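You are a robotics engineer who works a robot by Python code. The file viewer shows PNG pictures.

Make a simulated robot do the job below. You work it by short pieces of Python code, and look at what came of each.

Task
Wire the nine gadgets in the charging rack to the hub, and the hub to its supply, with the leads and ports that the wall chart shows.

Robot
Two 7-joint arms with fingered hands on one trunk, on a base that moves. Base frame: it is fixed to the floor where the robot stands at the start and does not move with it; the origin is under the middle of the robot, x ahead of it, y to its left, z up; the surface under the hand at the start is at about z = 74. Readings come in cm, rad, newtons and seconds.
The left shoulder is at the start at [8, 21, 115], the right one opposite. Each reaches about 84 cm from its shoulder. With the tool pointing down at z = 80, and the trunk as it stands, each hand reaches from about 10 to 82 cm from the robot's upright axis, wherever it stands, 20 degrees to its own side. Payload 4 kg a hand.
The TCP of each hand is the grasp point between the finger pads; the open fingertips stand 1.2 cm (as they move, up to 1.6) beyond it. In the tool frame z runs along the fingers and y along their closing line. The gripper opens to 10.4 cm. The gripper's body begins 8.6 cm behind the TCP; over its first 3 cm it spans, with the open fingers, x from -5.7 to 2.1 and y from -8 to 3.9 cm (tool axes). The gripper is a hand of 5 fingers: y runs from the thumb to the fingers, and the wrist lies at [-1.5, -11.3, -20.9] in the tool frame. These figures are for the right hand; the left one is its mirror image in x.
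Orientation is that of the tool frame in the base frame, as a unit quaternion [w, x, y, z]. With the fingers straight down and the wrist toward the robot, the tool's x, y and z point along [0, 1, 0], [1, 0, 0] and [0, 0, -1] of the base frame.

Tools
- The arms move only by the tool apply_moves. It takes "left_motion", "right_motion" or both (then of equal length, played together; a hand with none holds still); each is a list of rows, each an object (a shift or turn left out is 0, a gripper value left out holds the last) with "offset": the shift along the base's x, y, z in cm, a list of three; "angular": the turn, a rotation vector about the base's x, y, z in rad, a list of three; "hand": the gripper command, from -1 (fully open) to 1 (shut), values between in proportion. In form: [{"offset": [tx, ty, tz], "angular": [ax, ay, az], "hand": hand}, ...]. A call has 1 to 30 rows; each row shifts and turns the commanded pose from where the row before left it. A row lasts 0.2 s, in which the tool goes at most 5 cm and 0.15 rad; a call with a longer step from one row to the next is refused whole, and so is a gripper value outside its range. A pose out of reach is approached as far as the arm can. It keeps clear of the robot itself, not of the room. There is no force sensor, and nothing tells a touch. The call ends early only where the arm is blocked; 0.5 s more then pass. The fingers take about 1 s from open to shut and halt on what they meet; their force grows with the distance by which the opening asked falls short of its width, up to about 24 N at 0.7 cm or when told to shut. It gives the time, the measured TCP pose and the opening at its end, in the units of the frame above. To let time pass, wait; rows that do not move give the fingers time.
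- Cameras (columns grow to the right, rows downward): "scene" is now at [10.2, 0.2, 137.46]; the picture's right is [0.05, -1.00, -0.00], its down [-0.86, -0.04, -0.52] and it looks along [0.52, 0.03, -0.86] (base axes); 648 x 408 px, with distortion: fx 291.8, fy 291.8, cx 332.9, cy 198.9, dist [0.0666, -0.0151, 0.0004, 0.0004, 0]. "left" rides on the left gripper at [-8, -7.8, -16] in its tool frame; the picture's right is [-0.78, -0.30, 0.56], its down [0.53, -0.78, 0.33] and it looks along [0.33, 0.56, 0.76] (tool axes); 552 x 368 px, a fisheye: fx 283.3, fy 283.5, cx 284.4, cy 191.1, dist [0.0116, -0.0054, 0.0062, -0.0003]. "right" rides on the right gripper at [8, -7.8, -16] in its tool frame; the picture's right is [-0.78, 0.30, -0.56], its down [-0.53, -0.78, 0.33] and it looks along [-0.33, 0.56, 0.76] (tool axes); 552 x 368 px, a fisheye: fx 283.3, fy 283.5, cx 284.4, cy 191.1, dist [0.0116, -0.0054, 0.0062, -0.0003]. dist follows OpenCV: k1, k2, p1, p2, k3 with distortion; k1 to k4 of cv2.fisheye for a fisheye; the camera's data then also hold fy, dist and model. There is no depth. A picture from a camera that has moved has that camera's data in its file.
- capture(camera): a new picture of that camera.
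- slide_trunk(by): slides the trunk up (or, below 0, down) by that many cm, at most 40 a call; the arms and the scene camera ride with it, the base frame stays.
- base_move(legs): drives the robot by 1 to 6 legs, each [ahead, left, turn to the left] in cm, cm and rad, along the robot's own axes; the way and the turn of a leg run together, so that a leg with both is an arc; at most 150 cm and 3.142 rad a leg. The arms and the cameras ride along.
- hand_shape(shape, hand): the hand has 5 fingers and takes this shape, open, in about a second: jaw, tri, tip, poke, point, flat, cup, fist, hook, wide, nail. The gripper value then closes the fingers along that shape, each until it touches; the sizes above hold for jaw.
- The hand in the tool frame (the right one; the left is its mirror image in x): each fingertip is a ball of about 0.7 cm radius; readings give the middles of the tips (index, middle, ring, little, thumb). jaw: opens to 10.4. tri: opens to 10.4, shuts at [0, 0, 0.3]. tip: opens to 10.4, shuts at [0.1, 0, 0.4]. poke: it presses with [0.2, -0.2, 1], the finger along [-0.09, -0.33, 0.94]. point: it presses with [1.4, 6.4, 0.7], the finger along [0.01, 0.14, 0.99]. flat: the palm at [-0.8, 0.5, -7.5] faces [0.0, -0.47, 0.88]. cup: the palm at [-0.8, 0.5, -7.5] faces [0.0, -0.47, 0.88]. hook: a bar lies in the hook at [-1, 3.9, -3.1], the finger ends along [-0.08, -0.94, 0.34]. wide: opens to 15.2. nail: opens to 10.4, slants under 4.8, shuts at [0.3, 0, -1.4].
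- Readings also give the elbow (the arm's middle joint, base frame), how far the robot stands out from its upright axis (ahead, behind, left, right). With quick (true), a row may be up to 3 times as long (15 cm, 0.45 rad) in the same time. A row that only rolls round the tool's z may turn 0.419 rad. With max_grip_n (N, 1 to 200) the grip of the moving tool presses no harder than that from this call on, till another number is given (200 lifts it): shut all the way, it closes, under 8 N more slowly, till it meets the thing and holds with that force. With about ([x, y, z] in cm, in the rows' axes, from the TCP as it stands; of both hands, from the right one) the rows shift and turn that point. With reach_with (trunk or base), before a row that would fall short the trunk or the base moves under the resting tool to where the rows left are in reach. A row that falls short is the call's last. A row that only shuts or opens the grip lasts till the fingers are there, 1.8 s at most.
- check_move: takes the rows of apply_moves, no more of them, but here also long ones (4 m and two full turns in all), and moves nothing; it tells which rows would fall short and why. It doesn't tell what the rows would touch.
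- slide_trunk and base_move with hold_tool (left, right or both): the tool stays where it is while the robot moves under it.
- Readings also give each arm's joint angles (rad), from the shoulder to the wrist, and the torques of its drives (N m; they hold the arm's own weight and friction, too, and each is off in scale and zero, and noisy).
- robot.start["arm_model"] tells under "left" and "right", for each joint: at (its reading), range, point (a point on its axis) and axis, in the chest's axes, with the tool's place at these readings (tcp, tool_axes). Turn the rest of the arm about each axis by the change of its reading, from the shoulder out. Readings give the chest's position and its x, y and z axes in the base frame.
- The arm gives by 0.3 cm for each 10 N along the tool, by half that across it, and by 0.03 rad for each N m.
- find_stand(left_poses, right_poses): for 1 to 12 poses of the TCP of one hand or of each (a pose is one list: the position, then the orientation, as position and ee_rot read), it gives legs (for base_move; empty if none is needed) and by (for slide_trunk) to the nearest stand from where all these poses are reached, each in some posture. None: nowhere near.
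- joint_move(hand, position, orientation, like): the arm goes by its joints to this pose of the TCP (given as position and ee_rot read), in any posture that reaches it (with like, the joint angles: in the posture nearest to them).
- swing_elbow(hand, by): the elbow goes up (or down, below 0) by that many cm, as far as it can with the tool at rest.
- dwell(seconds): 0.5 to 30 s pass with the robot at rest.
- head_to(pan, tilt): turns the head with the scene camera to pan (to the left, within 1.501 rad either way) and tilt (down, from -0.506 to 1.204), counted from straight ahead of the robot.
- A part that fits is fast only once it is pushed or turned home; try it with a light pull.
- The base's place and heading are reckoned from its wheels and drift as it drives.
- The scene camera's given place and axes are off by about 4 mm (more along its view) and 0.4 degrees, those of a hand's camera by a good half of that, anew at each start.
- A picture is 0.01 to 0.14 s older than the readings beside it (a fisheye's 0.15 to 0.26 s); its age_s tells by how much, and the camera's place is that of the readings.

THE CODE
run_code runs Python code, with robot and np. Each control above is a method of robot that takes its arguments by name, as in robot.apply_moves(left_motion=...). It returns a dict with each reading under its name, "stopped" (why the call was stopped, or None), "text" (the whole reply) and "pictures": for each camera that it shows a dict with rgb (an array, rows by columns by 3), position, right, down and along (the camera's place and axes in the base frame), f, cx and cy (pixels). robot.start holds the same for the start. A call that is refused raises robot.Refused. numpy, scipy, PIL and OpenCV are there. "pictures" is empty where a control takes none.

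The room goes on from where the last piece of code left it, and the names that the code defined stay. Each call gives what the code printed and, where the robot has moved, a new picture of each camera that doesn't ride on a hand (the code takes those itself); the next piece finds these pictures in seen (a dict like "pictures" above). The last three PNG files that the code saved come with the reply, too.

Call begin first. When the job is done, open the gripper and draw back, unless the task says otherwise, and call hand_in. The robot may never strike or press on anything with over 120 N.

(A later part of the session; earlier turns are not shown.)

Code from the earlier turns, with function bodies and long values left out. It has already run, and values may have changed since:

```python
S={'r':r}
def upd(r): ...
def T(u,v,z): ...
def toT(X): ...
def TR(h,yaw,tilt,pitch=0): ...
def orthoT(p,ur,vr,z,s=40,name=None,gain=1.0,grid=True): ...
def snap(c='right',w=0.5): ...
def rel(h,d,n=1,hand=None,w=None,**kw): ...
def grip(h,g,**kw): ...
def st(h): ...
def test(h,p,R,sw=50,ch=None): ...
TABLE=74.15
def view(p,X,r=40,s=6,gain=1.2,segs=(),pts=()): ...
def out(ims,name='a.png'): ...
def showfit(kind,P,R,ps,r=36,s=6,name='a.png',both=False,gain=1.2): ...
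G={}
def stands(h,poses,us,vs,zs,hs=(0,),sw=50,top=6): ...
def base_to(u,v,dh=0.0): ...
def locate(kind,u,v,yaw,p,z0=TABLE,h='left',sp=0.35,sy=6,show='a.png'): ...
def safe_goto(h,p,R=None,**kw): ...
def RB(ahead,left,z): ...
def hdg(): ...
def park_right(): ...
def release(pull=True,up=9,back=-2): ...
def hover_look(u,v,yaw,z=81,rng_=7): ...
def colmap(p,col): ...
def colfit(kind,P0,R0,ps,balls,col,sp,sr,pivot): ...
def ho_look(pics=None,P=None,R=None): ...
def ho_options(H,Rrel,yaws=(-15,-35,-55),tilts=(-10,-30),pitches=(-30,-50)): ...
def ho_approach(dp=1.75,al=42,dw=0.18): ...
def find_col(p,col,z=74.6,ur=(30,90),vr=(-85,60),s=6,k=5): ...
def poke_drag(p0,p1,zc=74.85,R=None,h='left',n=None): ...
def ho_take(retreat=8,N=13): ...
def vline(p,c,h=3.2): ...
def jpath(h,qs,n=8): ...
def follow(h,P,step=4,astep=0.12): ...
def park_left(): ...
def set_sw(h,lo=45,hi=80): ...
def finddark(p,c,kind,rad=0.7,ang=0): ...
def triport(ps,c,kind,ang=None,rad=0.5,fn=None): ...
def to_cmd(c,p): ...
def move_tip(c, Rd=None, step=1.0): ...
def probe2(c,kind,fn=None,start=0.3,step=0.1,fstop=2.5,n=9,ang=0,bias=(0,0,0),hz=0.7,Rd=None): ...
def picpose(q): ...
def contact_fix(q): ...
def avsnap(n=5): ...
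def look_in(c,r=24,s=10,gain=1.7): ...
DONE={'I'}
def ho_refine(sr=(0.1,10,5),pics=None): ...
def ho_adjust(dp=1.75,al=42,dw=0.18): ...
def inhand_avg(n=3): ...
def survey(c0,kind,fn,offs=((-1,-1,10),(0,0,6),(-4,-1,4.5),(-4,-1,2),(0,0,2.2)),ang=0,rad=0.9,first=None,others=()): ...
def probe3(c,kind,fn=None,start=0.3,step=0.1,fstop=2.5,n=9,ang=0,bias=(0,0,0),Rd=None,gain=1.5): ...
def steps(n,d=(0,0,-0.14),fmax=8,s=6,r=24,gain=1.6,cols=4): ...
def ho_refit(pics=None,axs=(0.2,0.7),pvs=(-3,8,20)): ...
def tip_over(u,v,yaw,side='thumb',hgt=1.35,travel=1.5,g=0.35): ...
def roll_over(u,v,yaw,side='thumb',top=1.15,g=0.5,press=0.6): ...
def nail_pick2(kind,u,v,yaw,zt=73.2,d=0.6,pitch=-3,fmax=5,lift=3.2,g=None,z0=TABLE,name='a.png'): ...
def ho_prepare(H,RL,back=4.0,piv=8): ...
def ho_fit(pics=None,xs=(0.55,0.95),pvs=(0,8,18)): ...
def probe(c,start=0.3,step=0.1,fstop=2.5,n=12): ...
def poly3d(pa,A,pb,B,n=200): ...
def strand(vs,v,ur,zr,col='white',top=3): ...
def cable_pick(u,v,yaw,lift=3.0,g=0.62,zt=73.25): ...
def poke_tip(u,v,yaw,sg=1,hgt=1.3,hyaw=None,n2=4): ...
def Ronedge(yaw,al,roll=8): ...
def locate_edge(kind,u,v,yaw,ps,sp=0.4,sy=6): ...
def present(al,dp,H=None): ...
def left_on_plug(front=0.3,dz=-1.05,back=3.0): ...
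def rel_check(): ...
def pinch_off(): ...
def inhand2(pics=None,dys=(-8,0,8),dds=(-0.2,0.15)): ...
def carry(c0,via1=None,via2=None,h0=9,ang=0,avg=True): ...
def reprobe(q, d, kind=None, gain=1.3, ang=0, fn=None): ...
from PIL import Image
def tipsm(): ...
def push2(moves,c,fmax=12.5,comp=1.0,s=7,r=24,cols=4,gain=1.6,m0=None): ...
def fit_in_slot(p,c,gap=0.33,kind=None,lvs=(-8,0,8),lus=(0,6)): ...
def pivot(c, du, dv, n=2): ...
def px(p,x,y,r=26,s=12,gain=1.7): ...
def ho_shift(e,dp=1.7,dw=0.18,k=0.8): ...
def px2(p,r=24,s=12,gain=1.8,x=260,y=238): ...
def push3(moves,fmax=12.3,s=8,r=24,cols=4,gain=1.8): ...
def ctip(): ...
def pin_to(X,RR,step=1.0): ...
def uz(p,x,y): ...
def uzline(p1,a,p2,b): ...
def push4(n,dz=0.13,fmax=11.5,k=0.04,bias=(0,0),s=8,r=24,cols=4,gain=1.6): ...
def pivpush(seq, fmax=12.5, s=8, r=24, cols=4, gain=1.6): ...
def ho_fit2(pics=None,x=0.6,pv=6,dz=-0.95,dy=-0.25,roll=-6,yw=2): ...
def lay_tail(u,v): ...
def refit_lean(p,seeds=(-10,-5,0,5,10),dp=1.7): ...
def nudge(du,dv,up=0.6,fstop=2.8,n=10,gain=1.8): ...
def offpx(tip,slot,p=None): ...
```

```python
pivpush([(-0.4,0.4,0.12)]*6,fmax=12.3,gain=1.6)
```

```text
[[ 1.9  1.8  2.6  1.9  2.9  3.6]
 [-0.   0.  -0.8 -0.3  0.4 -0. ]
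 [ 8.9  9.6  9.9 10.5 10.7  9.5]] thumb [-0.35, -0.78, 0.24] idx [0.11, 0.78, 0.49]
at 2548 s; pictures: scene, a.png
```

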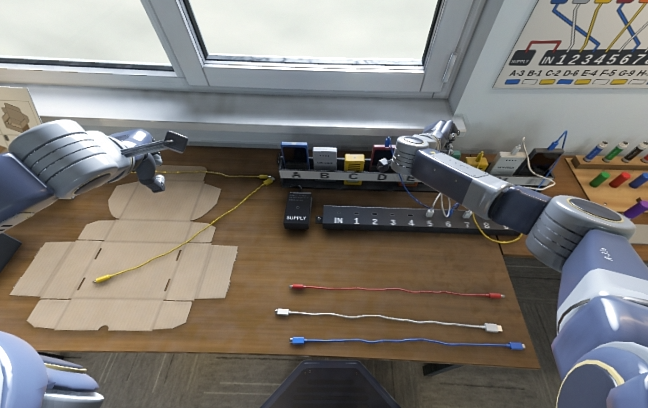

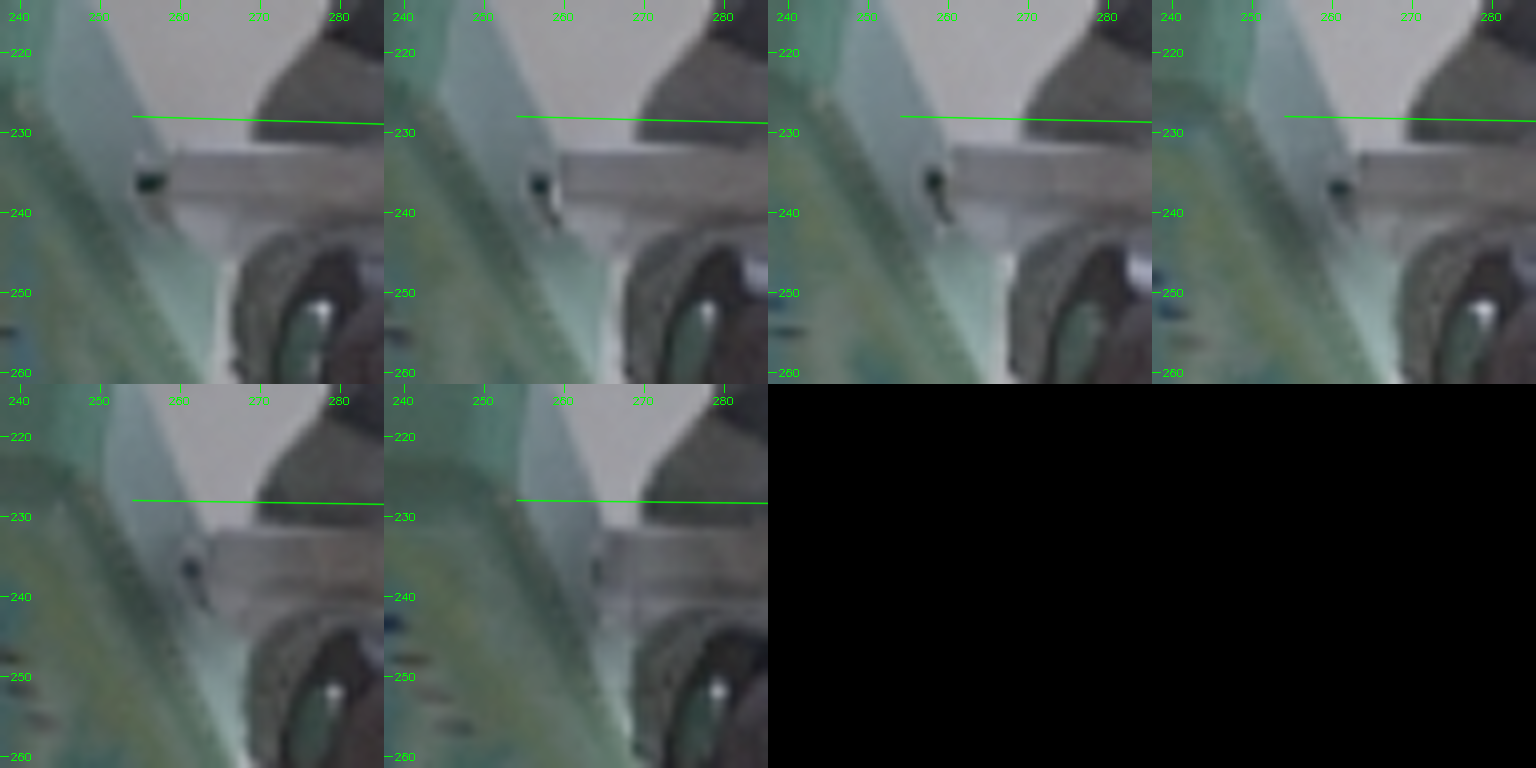

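```python
push3([(0.08,0,-0.08),(0.06,0,-0.08),(0.03,0,-0.08)],fmax=12.5,gain=1.6,s=10)
```

```text
[[ 2.   2.5  1.9]
 [ 0.3 -0.2 -0.3]
 [ 9.4  9.1  9.4]] thumb [-0.33, -0.85, 0.16] idx [0.11, 0.78, 0.49]
at 2551 s; pictures: scene, a.png
```

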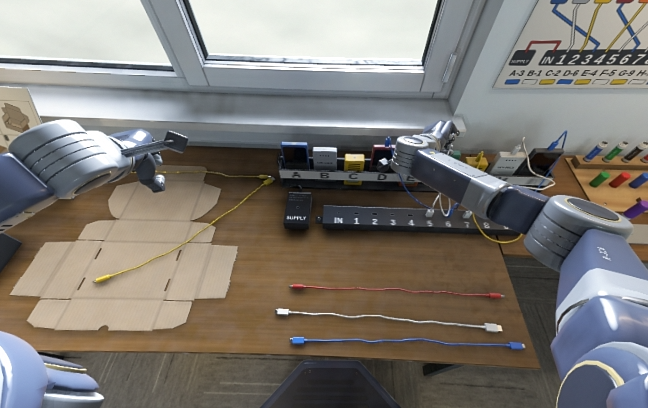

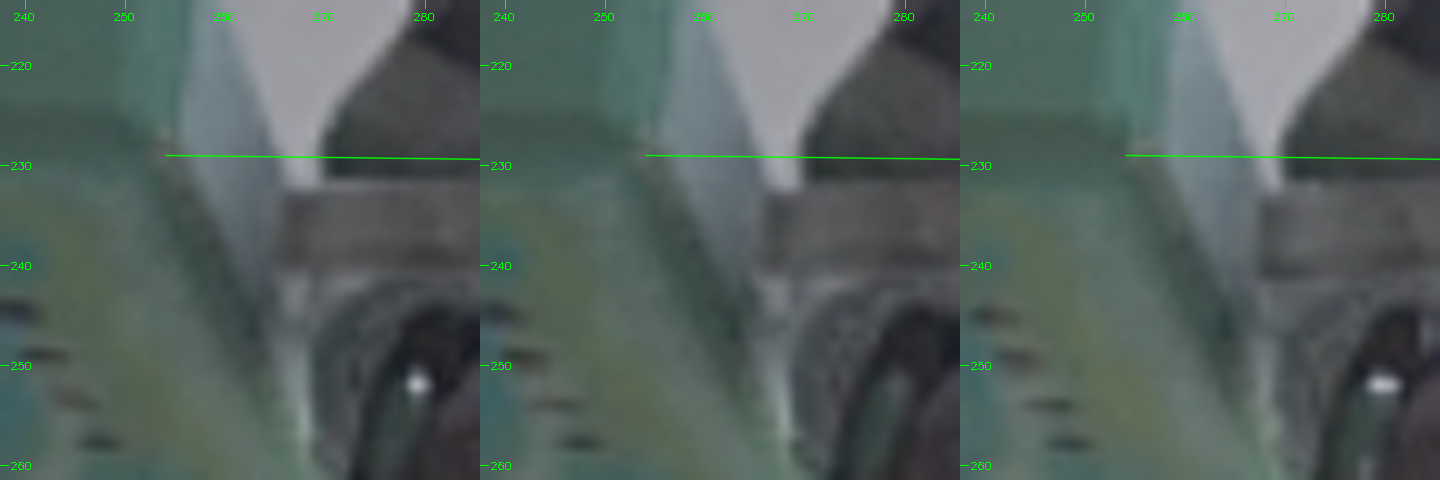

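```python
pivot(ctip()+[0,0,0.9],2,-2)
p=release(pull=True,up=9,back=-2); DONE.add('F')
Image.fromarray(p['rgb']).resize((828,552),Image.LANCZOS).save('b.png')
```

```text
pull [7.0, 3.8, 2.2, -2.3, -6.3]
at 2562 s; pictures: scene, a.png, b.png
```

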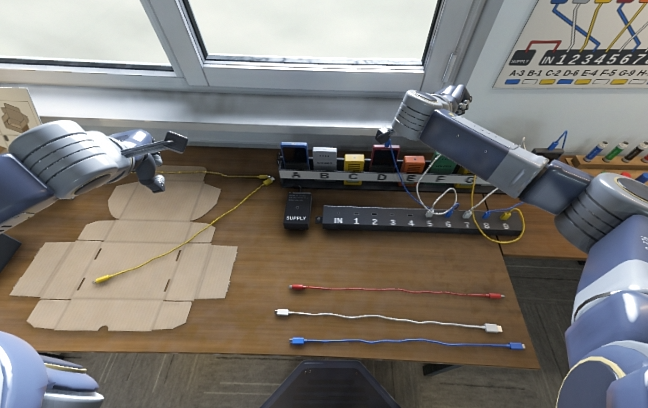

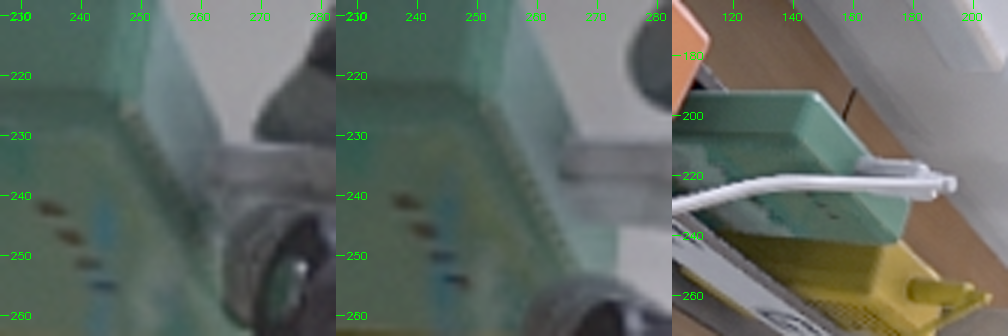

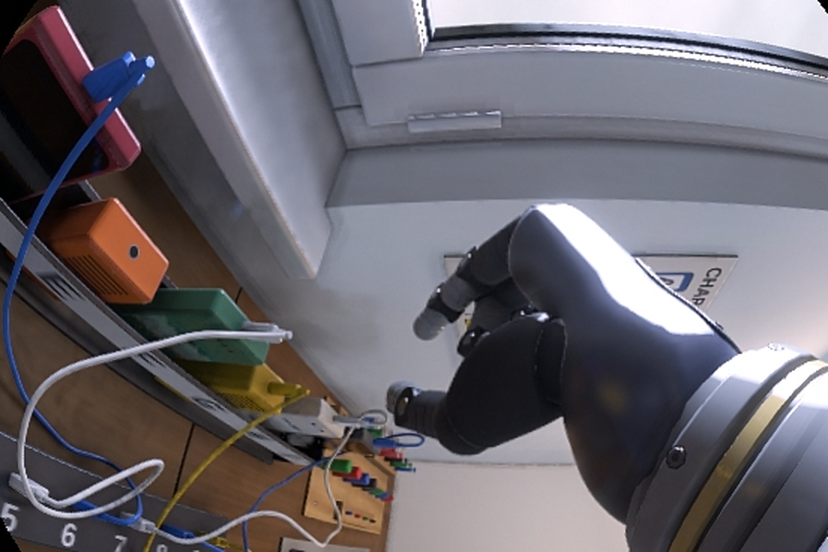

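```python
rel('right',(-12,2,5),5); park_right(); set_sw('right')
ps=snap('scene'); out([view(ps,T(66,-47,82),60,7,1.2)],'b.png')
base_to(6,2); safe_goto('left',RB(40,45,108),TR('left',hdg()+20,0,-8)); ps=snap('scene'); orthoT(ps,(28,92),(-20,65),74.6,14,'a.png',gain=1.1)
```

```text
right tcp [ 58.11 -53.86 105.98] q [ 1.51  1.07 -1.24  2.    1.19 -1.13  0.23] elb [ 18.18 -71.2  108.69] sw 56 open 2.48
base (array([6.16, 1.69]), np.float64(-0.0008623279155293706))
at 2572 s; pictures: scene, b.png, a.png
```

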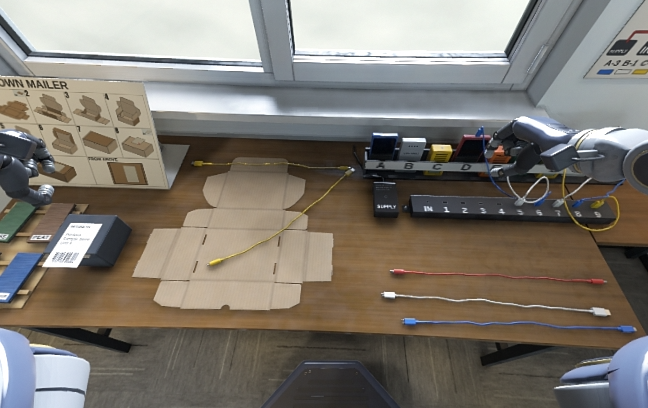

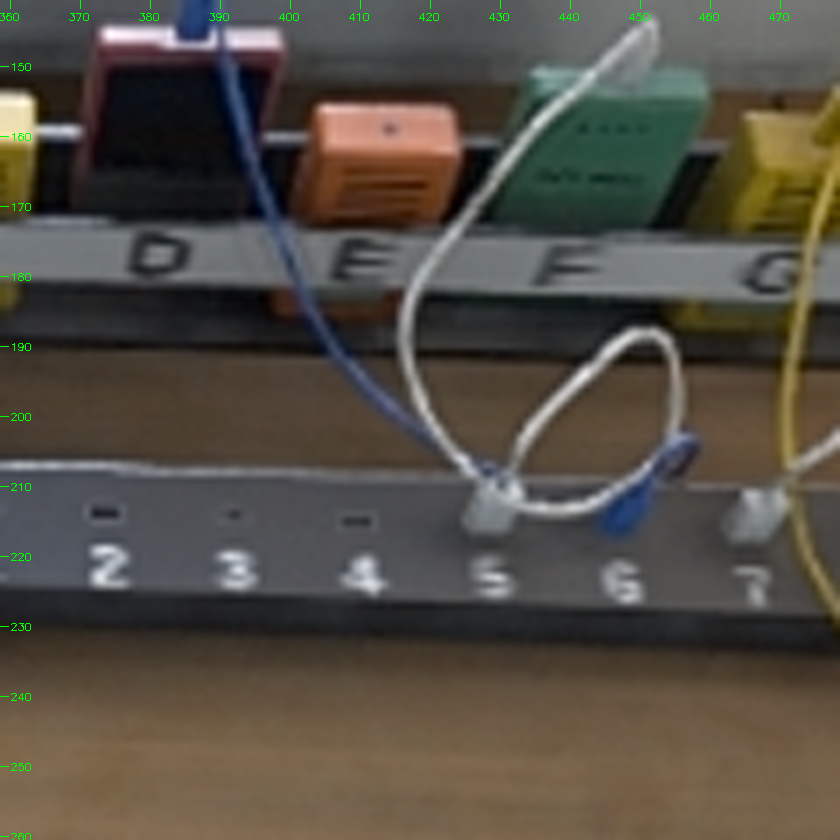

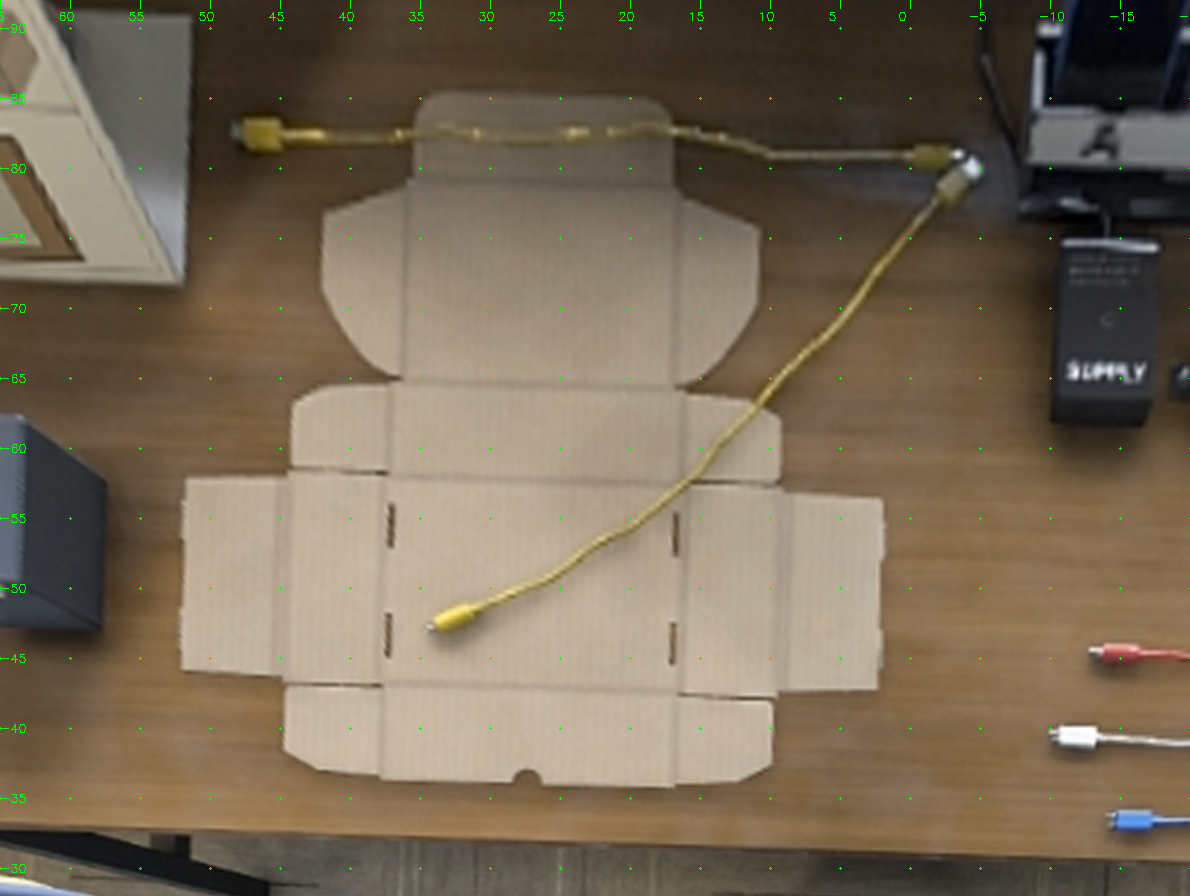

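```python
stands('left',[(T(47.7,33,73.5),TR('left',27,0,-3))],(0,3,6),(-5,0,5),(123,))
```

```text
(0.5, 0, 5, 123, 0, array([ 1.36,  0.59, -1.92,  1.54, -0.1 , -1.02,  1.22]), 50)
(0.37, 0, 0, 123, 0, array([ 1.49,  0.6 , -1.87,  1.51, -0.02, -0.91,  1.04]), 50)
(0.34, 3, 5, 123, 0, array([ 1.53,  0.6 , -2.08,  1.63, -0.14, -1.02,  1.24]), 50)
(0.3, 0, -5, 123, 0, array([ 1.56,  0.6 , -1.79,  1.46,  0.09, -0.82,  0.84]), 50)
(0.18, 3, 0, 123, 0, array([ 1.69,  0.58, -2.02,  1.6 , -0.06, -0.9 ,  1.02]), 49)
(0.18, 6, 5, 123, 0, array([ 1.69,  0.62, -2.23,  1.71, -0.19, -1.02,  1.27]), 50)
at 2572 s; pictures: none, as the robot has not moved
```

```python
safe_goto('left',RB(46,28,104),TR('left',20,0,-5)); base_to(1,4.5); G['col']='yellow'; G['kind']='O'
p=hover_look(47,33,27); set_sw('left'); p=snap('left'); L=locate('O',46.8,33,27,p,z0=TABLE+0.25,sp=0.6)
```

```text
base (array([1.13, 4.33]), np.float64(0.002137672084470632))
left tcp [46.33 36.12 81.13] q [ 1.28  1.13 -2.12  1.8   0.22 -1.07  1.56] elb [ 15.09  52.55 111.45] sw 87 open 2.56
left tcp [46.3  36.07 81.14] q [ 1.45  0.85 -1.96  1.8   0.12 -1.13  1.21] elb [  9.81  48.34 103.8 ] sw 64 open 2.56
plug at [46.31 32.9  74.95] yaw 23.8 score 18.2
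at 2580 s; pictures: scene, b.png, a.png
```

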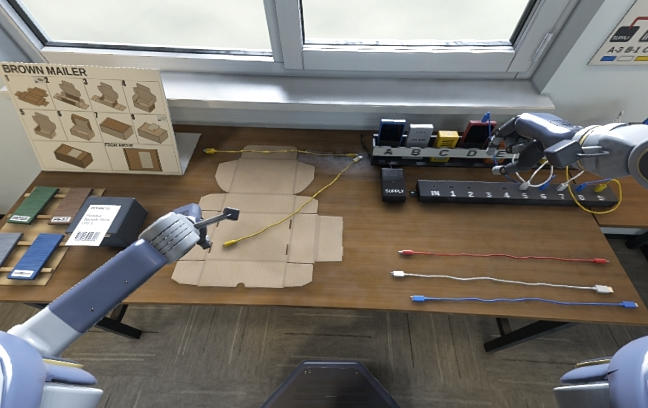

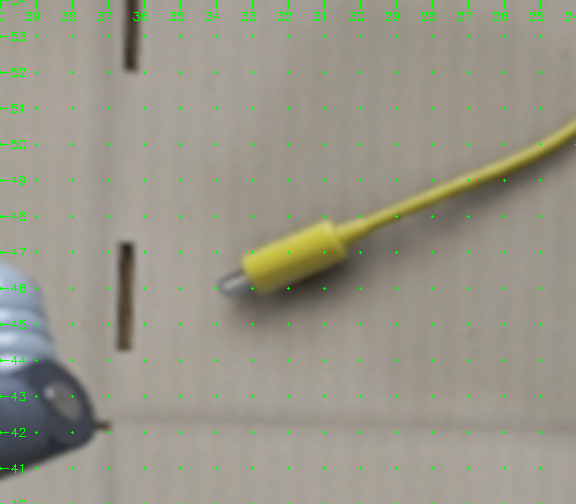

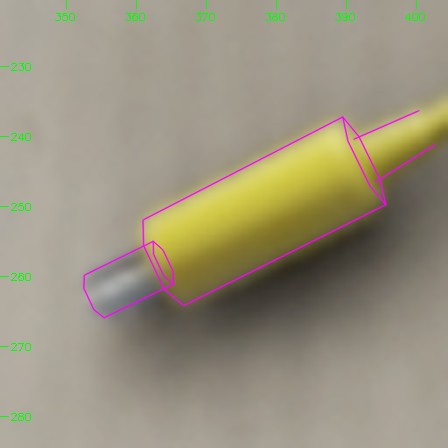

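```python
nail_pick2('O',*L,z0=TABLE+0.25,d=1.1)
```

```text
plug at [46.07 33.01 74.95] yaw 23.9 score 9.6
corr [-0.24  0.12] touch: lag 0.17 0.22 [ 1.25  0.4  -0.39] [75.16 75.16]
grip 0.62
lifted, opening 0.59
at 2590 s; pictures: scene, a.png
```

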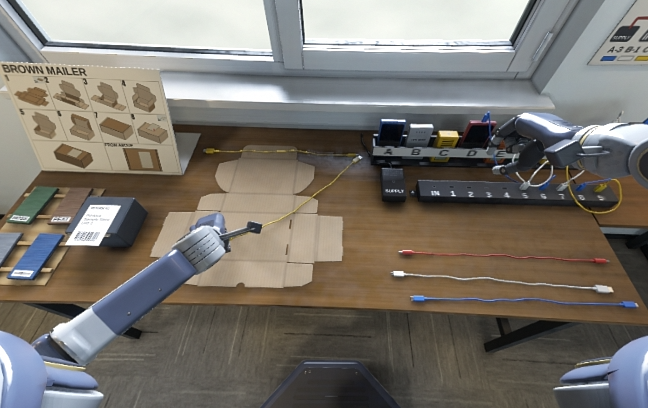

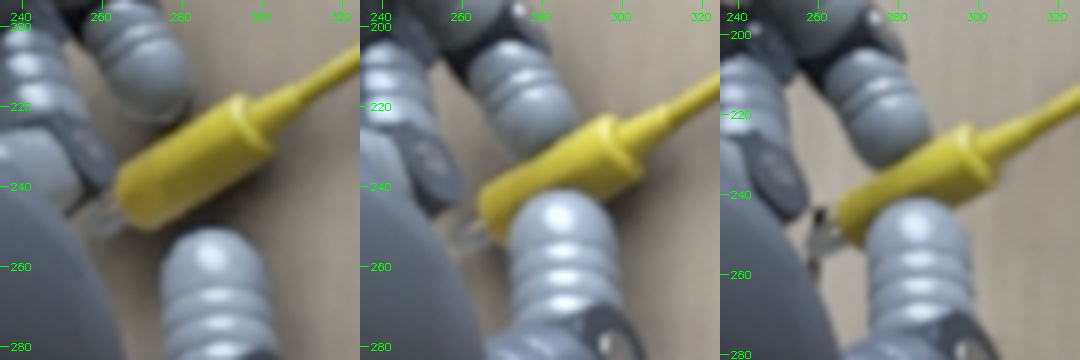

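```python
for tl in (0,20,40):
  for pt in (0,-35):
    for yw in (0,-20):
        print(tl,pt,yw,test('left',T(55,14,124),TR('left',yw,tl,pt)), toT(TR('left',yw,tl,pt)[:,2]))
```

```text
0 0 0 (True, array([ 0.33,  1.67, -0.84,  1.45,  0.96, -1.94,  0.82]), 0.07, 60) [ 0.  0. -1.]
0 0 -20 (True, array([ 0.36,  1.59, -0.72,  1.44,  1.04, -1.86,  0.46]), 0.14, 50) [ 0.  0. -1.]
0 -35 0 (True, array([ 0.35,  1.28, -0.83,  2.  ,  0.26, -1.77,  0.8 ]), 0.24, 50) [ 0.57  0.   -0.82]
0 -35 -20 (True, array([ 0.63,  1.28, -0.83,  2.  ,  0.72, -1.38,  0.6 ]), 0.57, 50) [ 0.54 -0.2  -0.82]
20 0 0 (True, array([ 0.23,  1.83, -1.1 ,  1.36,  0.94, -2.01,  0.74]), 0.0, 78) [ 0.    0.34 -0.94]
20 0 -20 (True, array([ 0.29,  1.69, -0.9 ,  1.48,  0.9 , -1.93,  0.4 ]), 0.08, 64) [ 0.12  0.32 -0.94]
20 -35 0 (True, array([ 0.21,  1.28, -0.84,  1.94,  0.08, -1.87,  0.47]), 0.13, 50) [ 0.57  0.28 -0.77]
20 -35 -20 (True, array([ 0.5 ,  1.28, -0.82,  2.02,  0.52, -1.52,  0.34]), 0.48, 50) [ 0.63  0.07 -0.77]
40 0 0 (True, array([ 0.1 ,  2.  , -1.47,  1.28,  1.03, -1.99,  0.68]), 0.01, 101) [ 0.    0.64 -0.77]
40 0 -20 (True, array([ 0.24,  1.85, -1.21,  1.52,  0.87, -1.92,  0.42]), 0.09, 86) [ 0.22  0.6  -0.77]
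40 -35 0 (True, array([ 0.11,  1.25, -0.87,  1.89, -0.13, -1.91,  0.13]), 0.09, 50) [ 0.57  0.53 -0.63]
40 -35 -20 (True, array([ 0.39,  1.24, -0.86,  2.04,  0.29, -1.61,  0.06]), 0.4, 50) [ 0.72  0.3  -0.63]
at 2590 s; pictures: none, as the robot has not moved
```

```python
RLh=TR('left',-15,-10,-35)
safe_goto('left',T(52,26,92),TR('left',5,-5,-20),step=2,astep=0.06); safe_goto('left',T(57,16,108),RLh,step=2,astep=0.06); set_sw('left')
safe_goto('left',T(55,12,118),step=1.2); safe_goto('left',T(53,8,126),step=1.0); set_sw('left'); upd(robot.dwell(seconds=2))
```

```text
left tcp [ 57.06  16.03 107.81] q [ 1.    1.13 -1.5   2.01  0.33 -0.83  1.07] elb [ 21.88  49.27 110.09] sw 66 open 0.51
left tcp [ 53.14   8.17 126.26] q [ 0.63  1.64 -1.05  2.    0.78 -1.34  1.2 ] elb [ 32.1   44.41 124.23] sw 76 open 0.48
at 2603 s; pictures: scene
```

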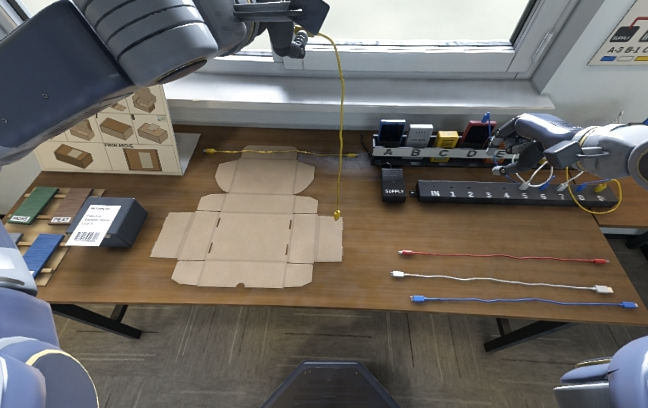

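```python
safe_goto('right',RB(42,-46,108),TR('right',hdg()-5,-10,-15)); base_to(3,-24); safe_goto('left',T(53.5,-6,126),step=1.5); set_sw('left'); upd(robot.dwell(seconds=3))
for X,yw,pt in [((53,-14,118),-15,-35),((53,-26,104),-20,-30),((53,-38,88),-25,-15),((53,-44,76),-30,-3)]: print(test('left',T(*X),TR('left',yw,-5,pt)))
```

```text
base (array([  3.13, -23.92]), np.float64(0.006137672084470636))
left tcp [ 53.56  -6.16 125.92] q [ 1.09  1.45 -0.89  2.09  1.08 -1.18  0.8 ] elb [ 23.54  24.83 118.53] sw 62 open 0.42
(True, array([ 0.71,  1.1 , -1.  ,  2.21,  0.49, -1.41,  0.8 ]), 0.35, 50)
(True, array([ 0.49,  0.86, -1.39,  2.01,  0.04, -1.22,  1.  ]), 0.56, 50)
(True, array([ 0.04,  0.79, -1.34,  1.42,  0.07, -1.01,  1.06]), 1.0, 50)
(True, array([-0.37,  0.83, -1.12,  0.79,  0.3 , -0.72,  0.85]), 0.75, 50)
at 2615 s; pictures: scene
```

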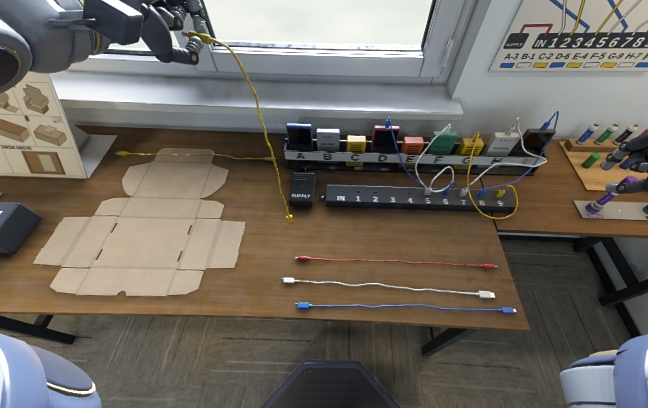

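```python
safe_goto('left',T(53.5,-5,120),step=0.8); safe_goto('left',T(53.5,-13,116),step=1.0); safe_goto('left',T(53.5,-24,105),TR('left',-20,-5,-30),step=1.5); ps=snap('scene'); a=view(ps,T(53,-25,76),90,4,1.2)
safe_goto('left',T(53.5,-35,90),TR('left',-28,-5,-15),step=1.5); set_sw('left'); ps=snap('scene'); out([a,view(ps,T(53,-25,76),90,4,1.2)]); print(S['r']['left_opening'])
```

```text
left tcp [ 53.35 -34.87  90.07] q [ 0.22  0.95 -1.54  1.55  0.23 -0.98  1.1 ] elb [ 34.12   5.1  105.67] sw 63 open 0.42
0.42
at 2627 s; pictures: scene, a.png
```

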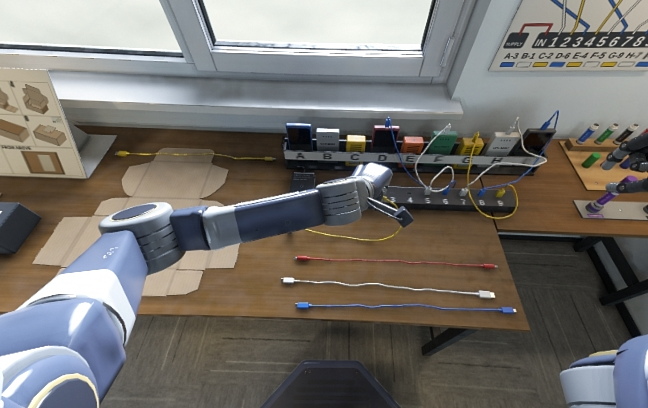

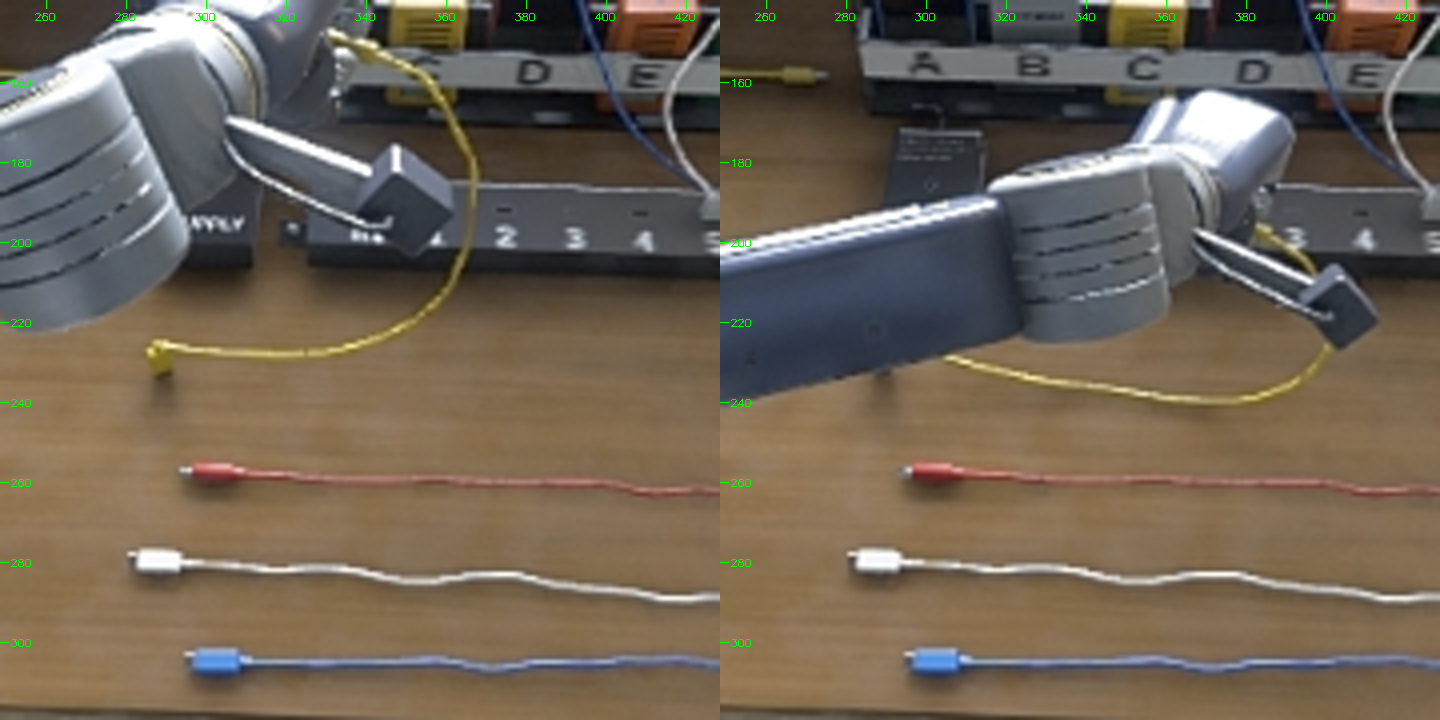

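```python
safe_goto('left',T(53.5,-46,86),TR('left',-35,-5,-10),step=1.2); set_sw('left'); pl=snap('left'); ps=snap('scene',0)
Image.fromarray(pl['rgb']).resize((828,552),Image.LANCZOS).save('b.png'); out([view(ps,T(53,-25,76),90,4,1.2)])
```

```text
left tcp [ 53.75 -45.91  85.99] q [-0.21  1.05 -1.45  1.08  0.43 -0.8   1.02] elb [ 36.51  -5.43 107.83] sw 68 open 0.42
at 2630 s; pictures: scene, b.png, a.png
```

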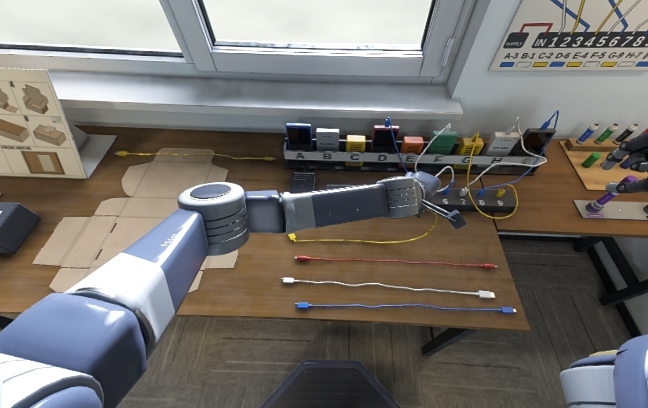

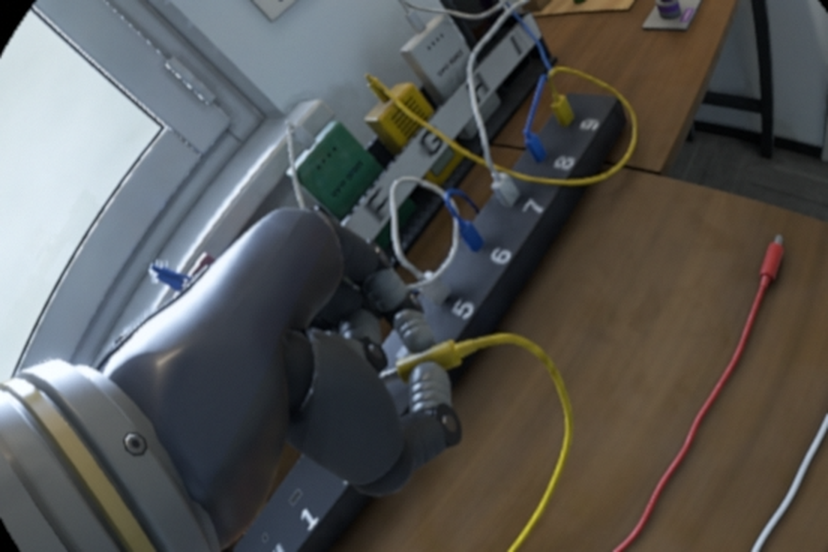

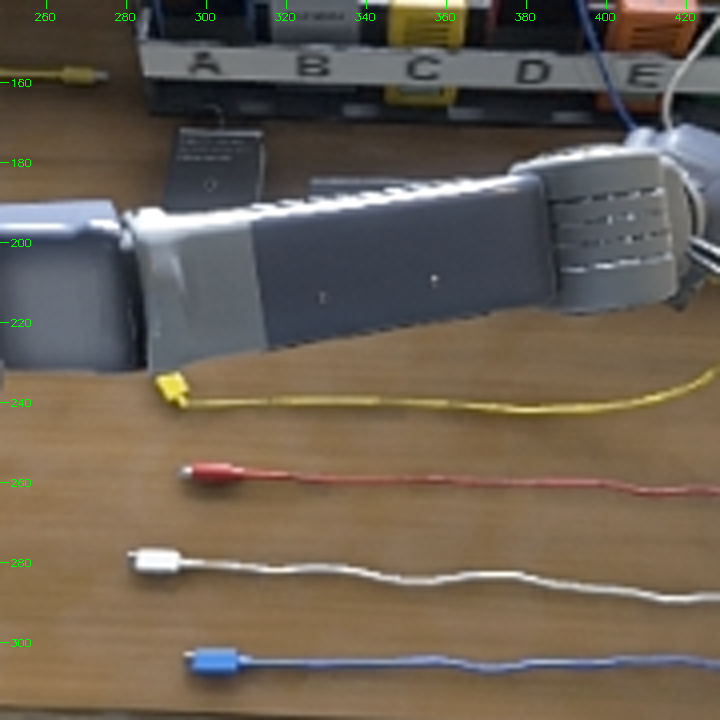

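```python
safe_goto('left',T(52.5,-52,84),TR('left',-42,-5,-8),step=1.2); safe_goto('left',T(53,-50,75.2),TR('left',-42,0,-5),step=1.2); st('left')
grip('left',0.55,max_grip_n=200); rel('left',(0,0,5),3); safe_goto('left',T(50,-30,95),TR('left',-20,0,-8)); park_left()
ps=snap('scene'); orthoT(ps,(40,64),(-62,-5),74.6,22,'a.png',gain=1.1)
```

```text
left tcp [ 52.85 -50.22  75.36] q [-0.59  1.01 -1.42  0.47  0.64 -0.49  0.74] elb [ 32.9  -14.45 106.96] sw 73 open 0.42
at 2642 s; pictures: scene, a.png
```

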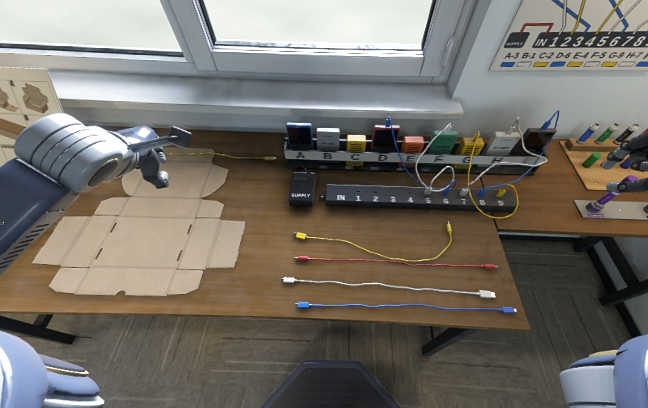

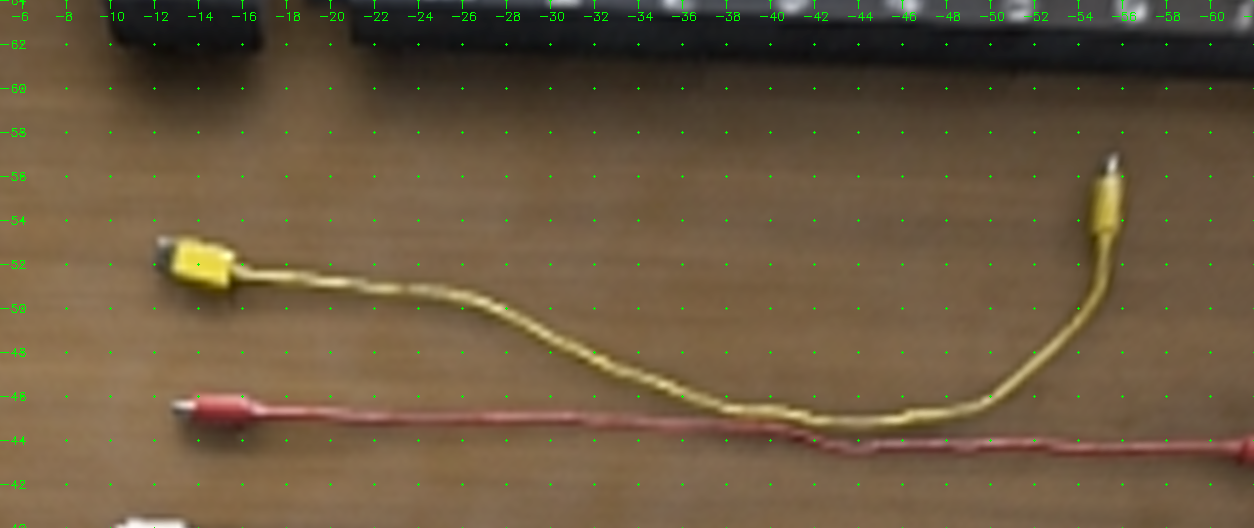

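```python
G['kind']='A'; park_right(); set_sw('right')
p=hover_look(51.6,-13,-12); set_sw('left'); p=snap('left'); L=locate('A',51.5,-13,-12,p,sp=0.5,show='b.png')
if S['score']>25: nail_pick2('A',*L)
```

```text
right tcp [ 51.2  -53.67 105.89] q [ 1.5   1.09 -1.24  1.97  1.22 -1.11  0.21] elb [ 10.88 -70.54 108.8 ] sw 57 open 2.48
left tcp [ 53.27 -10.3   81.26] q [ 0.94  0.86 -1.81  1.67  0.32 -0.93  0.85] elb [ 22.83  17.45 103.85] sw 64 open 2.31
left tcp [ 53.28 -10.3   81.28] q [ 0.94  0.86 -1.81  1.67  0.32 -0.93  0.85] elb [ 22.83  17.45 103.85] sw 64 open 2.31
plug at [ 51.38 -13.47  74.55] yaw -9.4 score 36.0
plug at [ 51.   -13.51  74.55] yaw -10.0 score 21.6
corr [-0.38 -0.04] touch: lag 0.07 0.10 [-0.96  1.11  4.72] [74.79 74.67]
grip 1.41
lifted, opening 1.1
at 2659 s; pictures: scene, b.png, a.png
```

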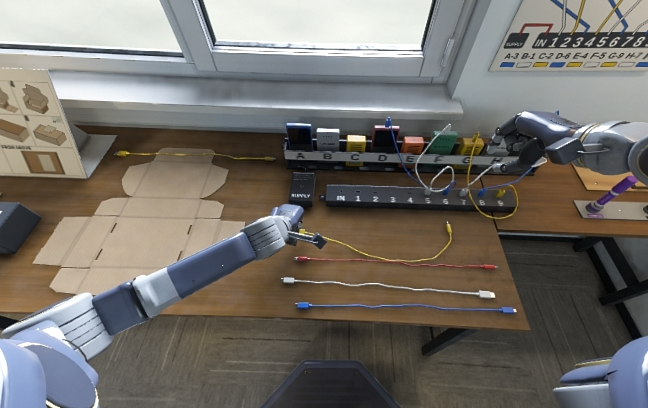

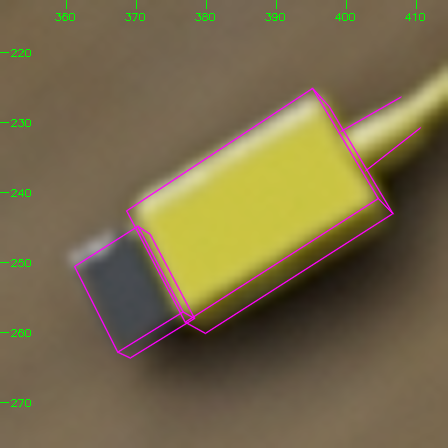

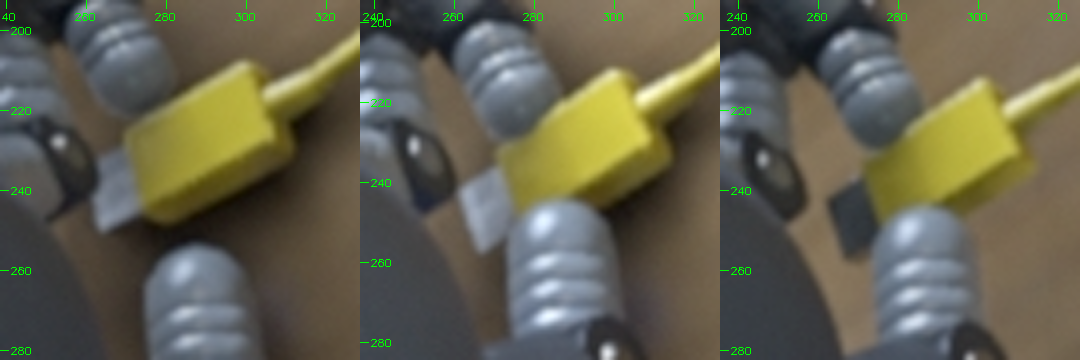

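```python
rel('left',(0,-2,6),4)
ho_prepare(RB(49,3,87),TR('left',hdg()-20,-10,-35))
res=[ho_fit2(S['pics'],x=x,dz=-0.88,pv=pv,dy=-0.2) for x in (0.6,0.85) for pv in (2,7)]
res.sort(key=lambda t:-t[0]); _,P,R,S['ax']=res[0]; S['ho']=(P,R); showfit('A',P,R,list(S['pics']),r=36,s=8,gain=1.2)
```

```text
left tcp [ 52.19 -20.58  87.05] q [ 1.28  0.48 -2.08  1.76 -0.58 -0.5   1.27] elb [13.46 12.43 97.17] sw 37 open 1.1
right tcp [ 53.12 -24.98  89.43] q [ 0.57  0.94 -1.3   1.28  1.36 -1.29  1.4 ] elb [ 29.91 -58.75 105.06] sw 56 open 2.81
score 29.3 in left tool [ 0.77 -0.19 -1.28] rot [-9.17 13.97 -0.38] ax -0.23 open 1.1
a [0.18 0.98 0.01]
right {'lit': [52, -31, 86], 'litk': [53, -34, 89], 'idxk': [59, -30, 90], 'thb': [55, -27, 96], 'wrist': [52, -39, 107], 'cam': [60, -31, 108]}
score 25.1 in left tool [ 0.59 -0.22 -0.97] rot [-4.84  2.02 -0.48] ax -0.16
score 24.4 in left tool [ 0.61 -0.2  -1.1 ] rot [-4.7   6.24  1.34] ax -0.14
score 23.5 in left tool [ 0.66 -0.16 -0.94] rot [-4.83  2.01  2.21] ax -0.20
score 21.3 in left tool [ 0.89 -0.25 -0.85] rot [-9.35  6.73 -0.86] ax -0.21
at 2669 s; pictures: scene, a.png
```

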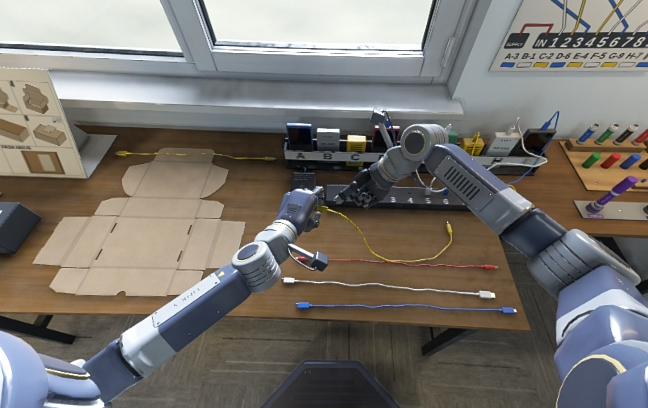

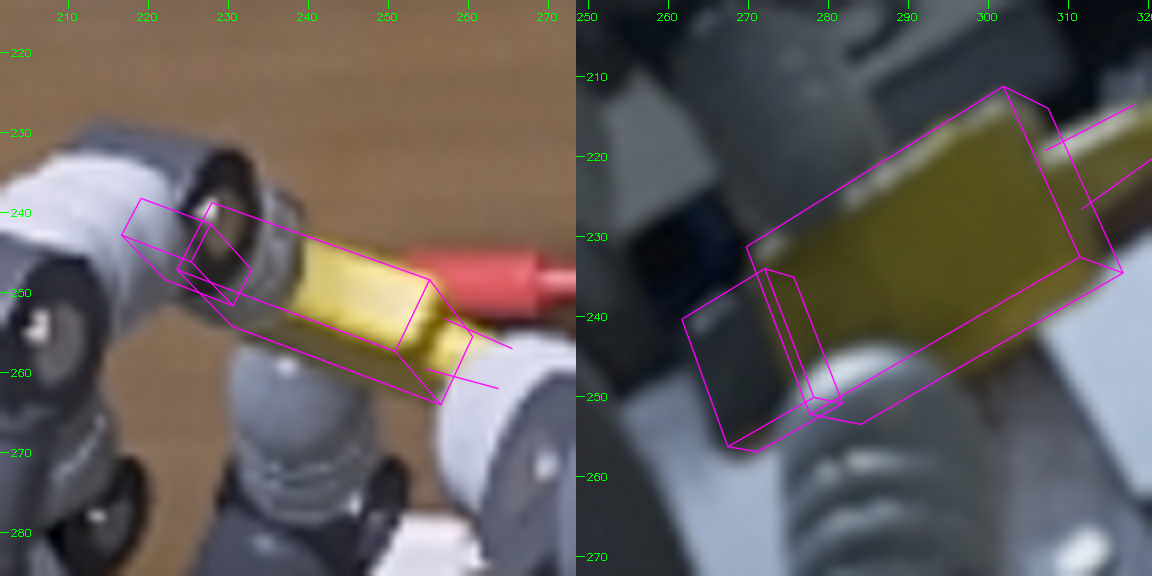

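```python
grip('right',0.42,max_grip_n=200)
ho_approach(dp=1.85,al=42,dw=0.14); e=ho_refine()
```

```text
left opening 1.1
score 26.8 ax -0.02 PIN in plug frame [-1.75 -0.07  0.05] axis vs natural [ 0.99  0.05 -0.09]
at 2674 s; pictures: scene, b.png, a.png
```

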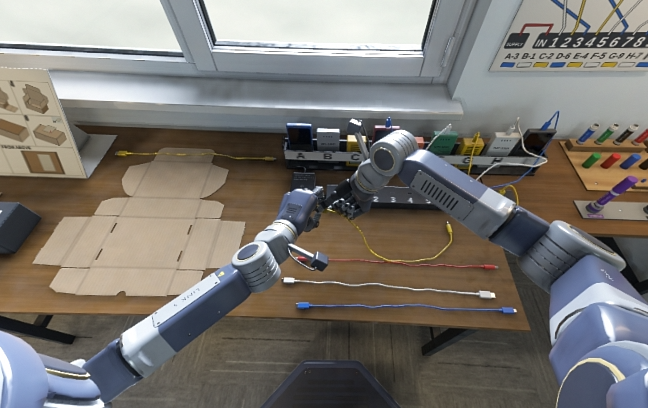

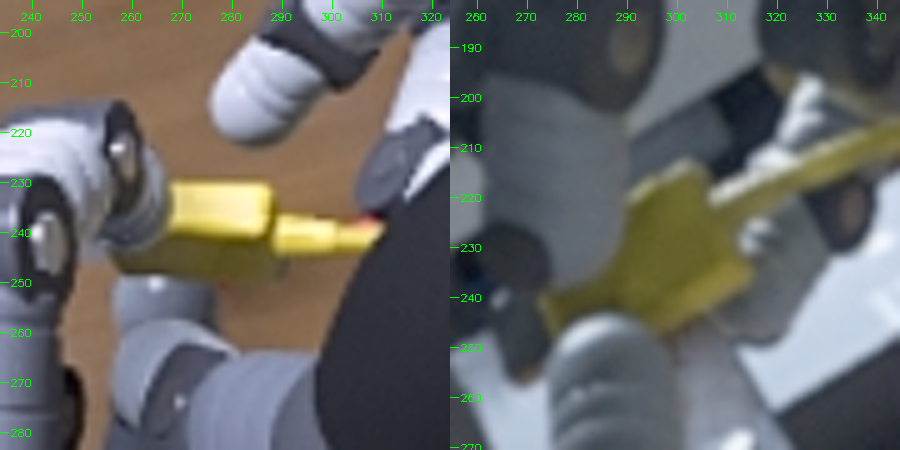

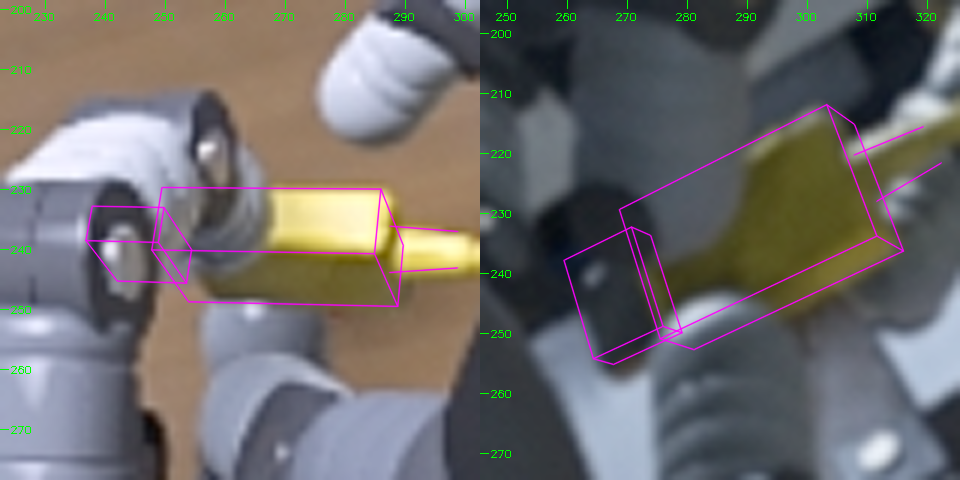

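```python
S['dp']=1.72; ho_take(N=9); inhand2()
```

```text
right grip 0.19 [0.37, 0.62, 0.54] [-0.07, -1.24, 0.27]
open 0.22 score 43.4 ax -0.01 pinch [ 0.15 -0.01  0.45] rot vs natural [-0.38  0.63 -0.62]
open 0.22 score 44.9 ax 0.06 pinch [ 0.19 -0.    0.34] rot vs natural [1.01 3.86 0.58]
PIN in plug frame [-1.7  -0.03  0.04]
at 2681 s; pictures: scene, a.png
```

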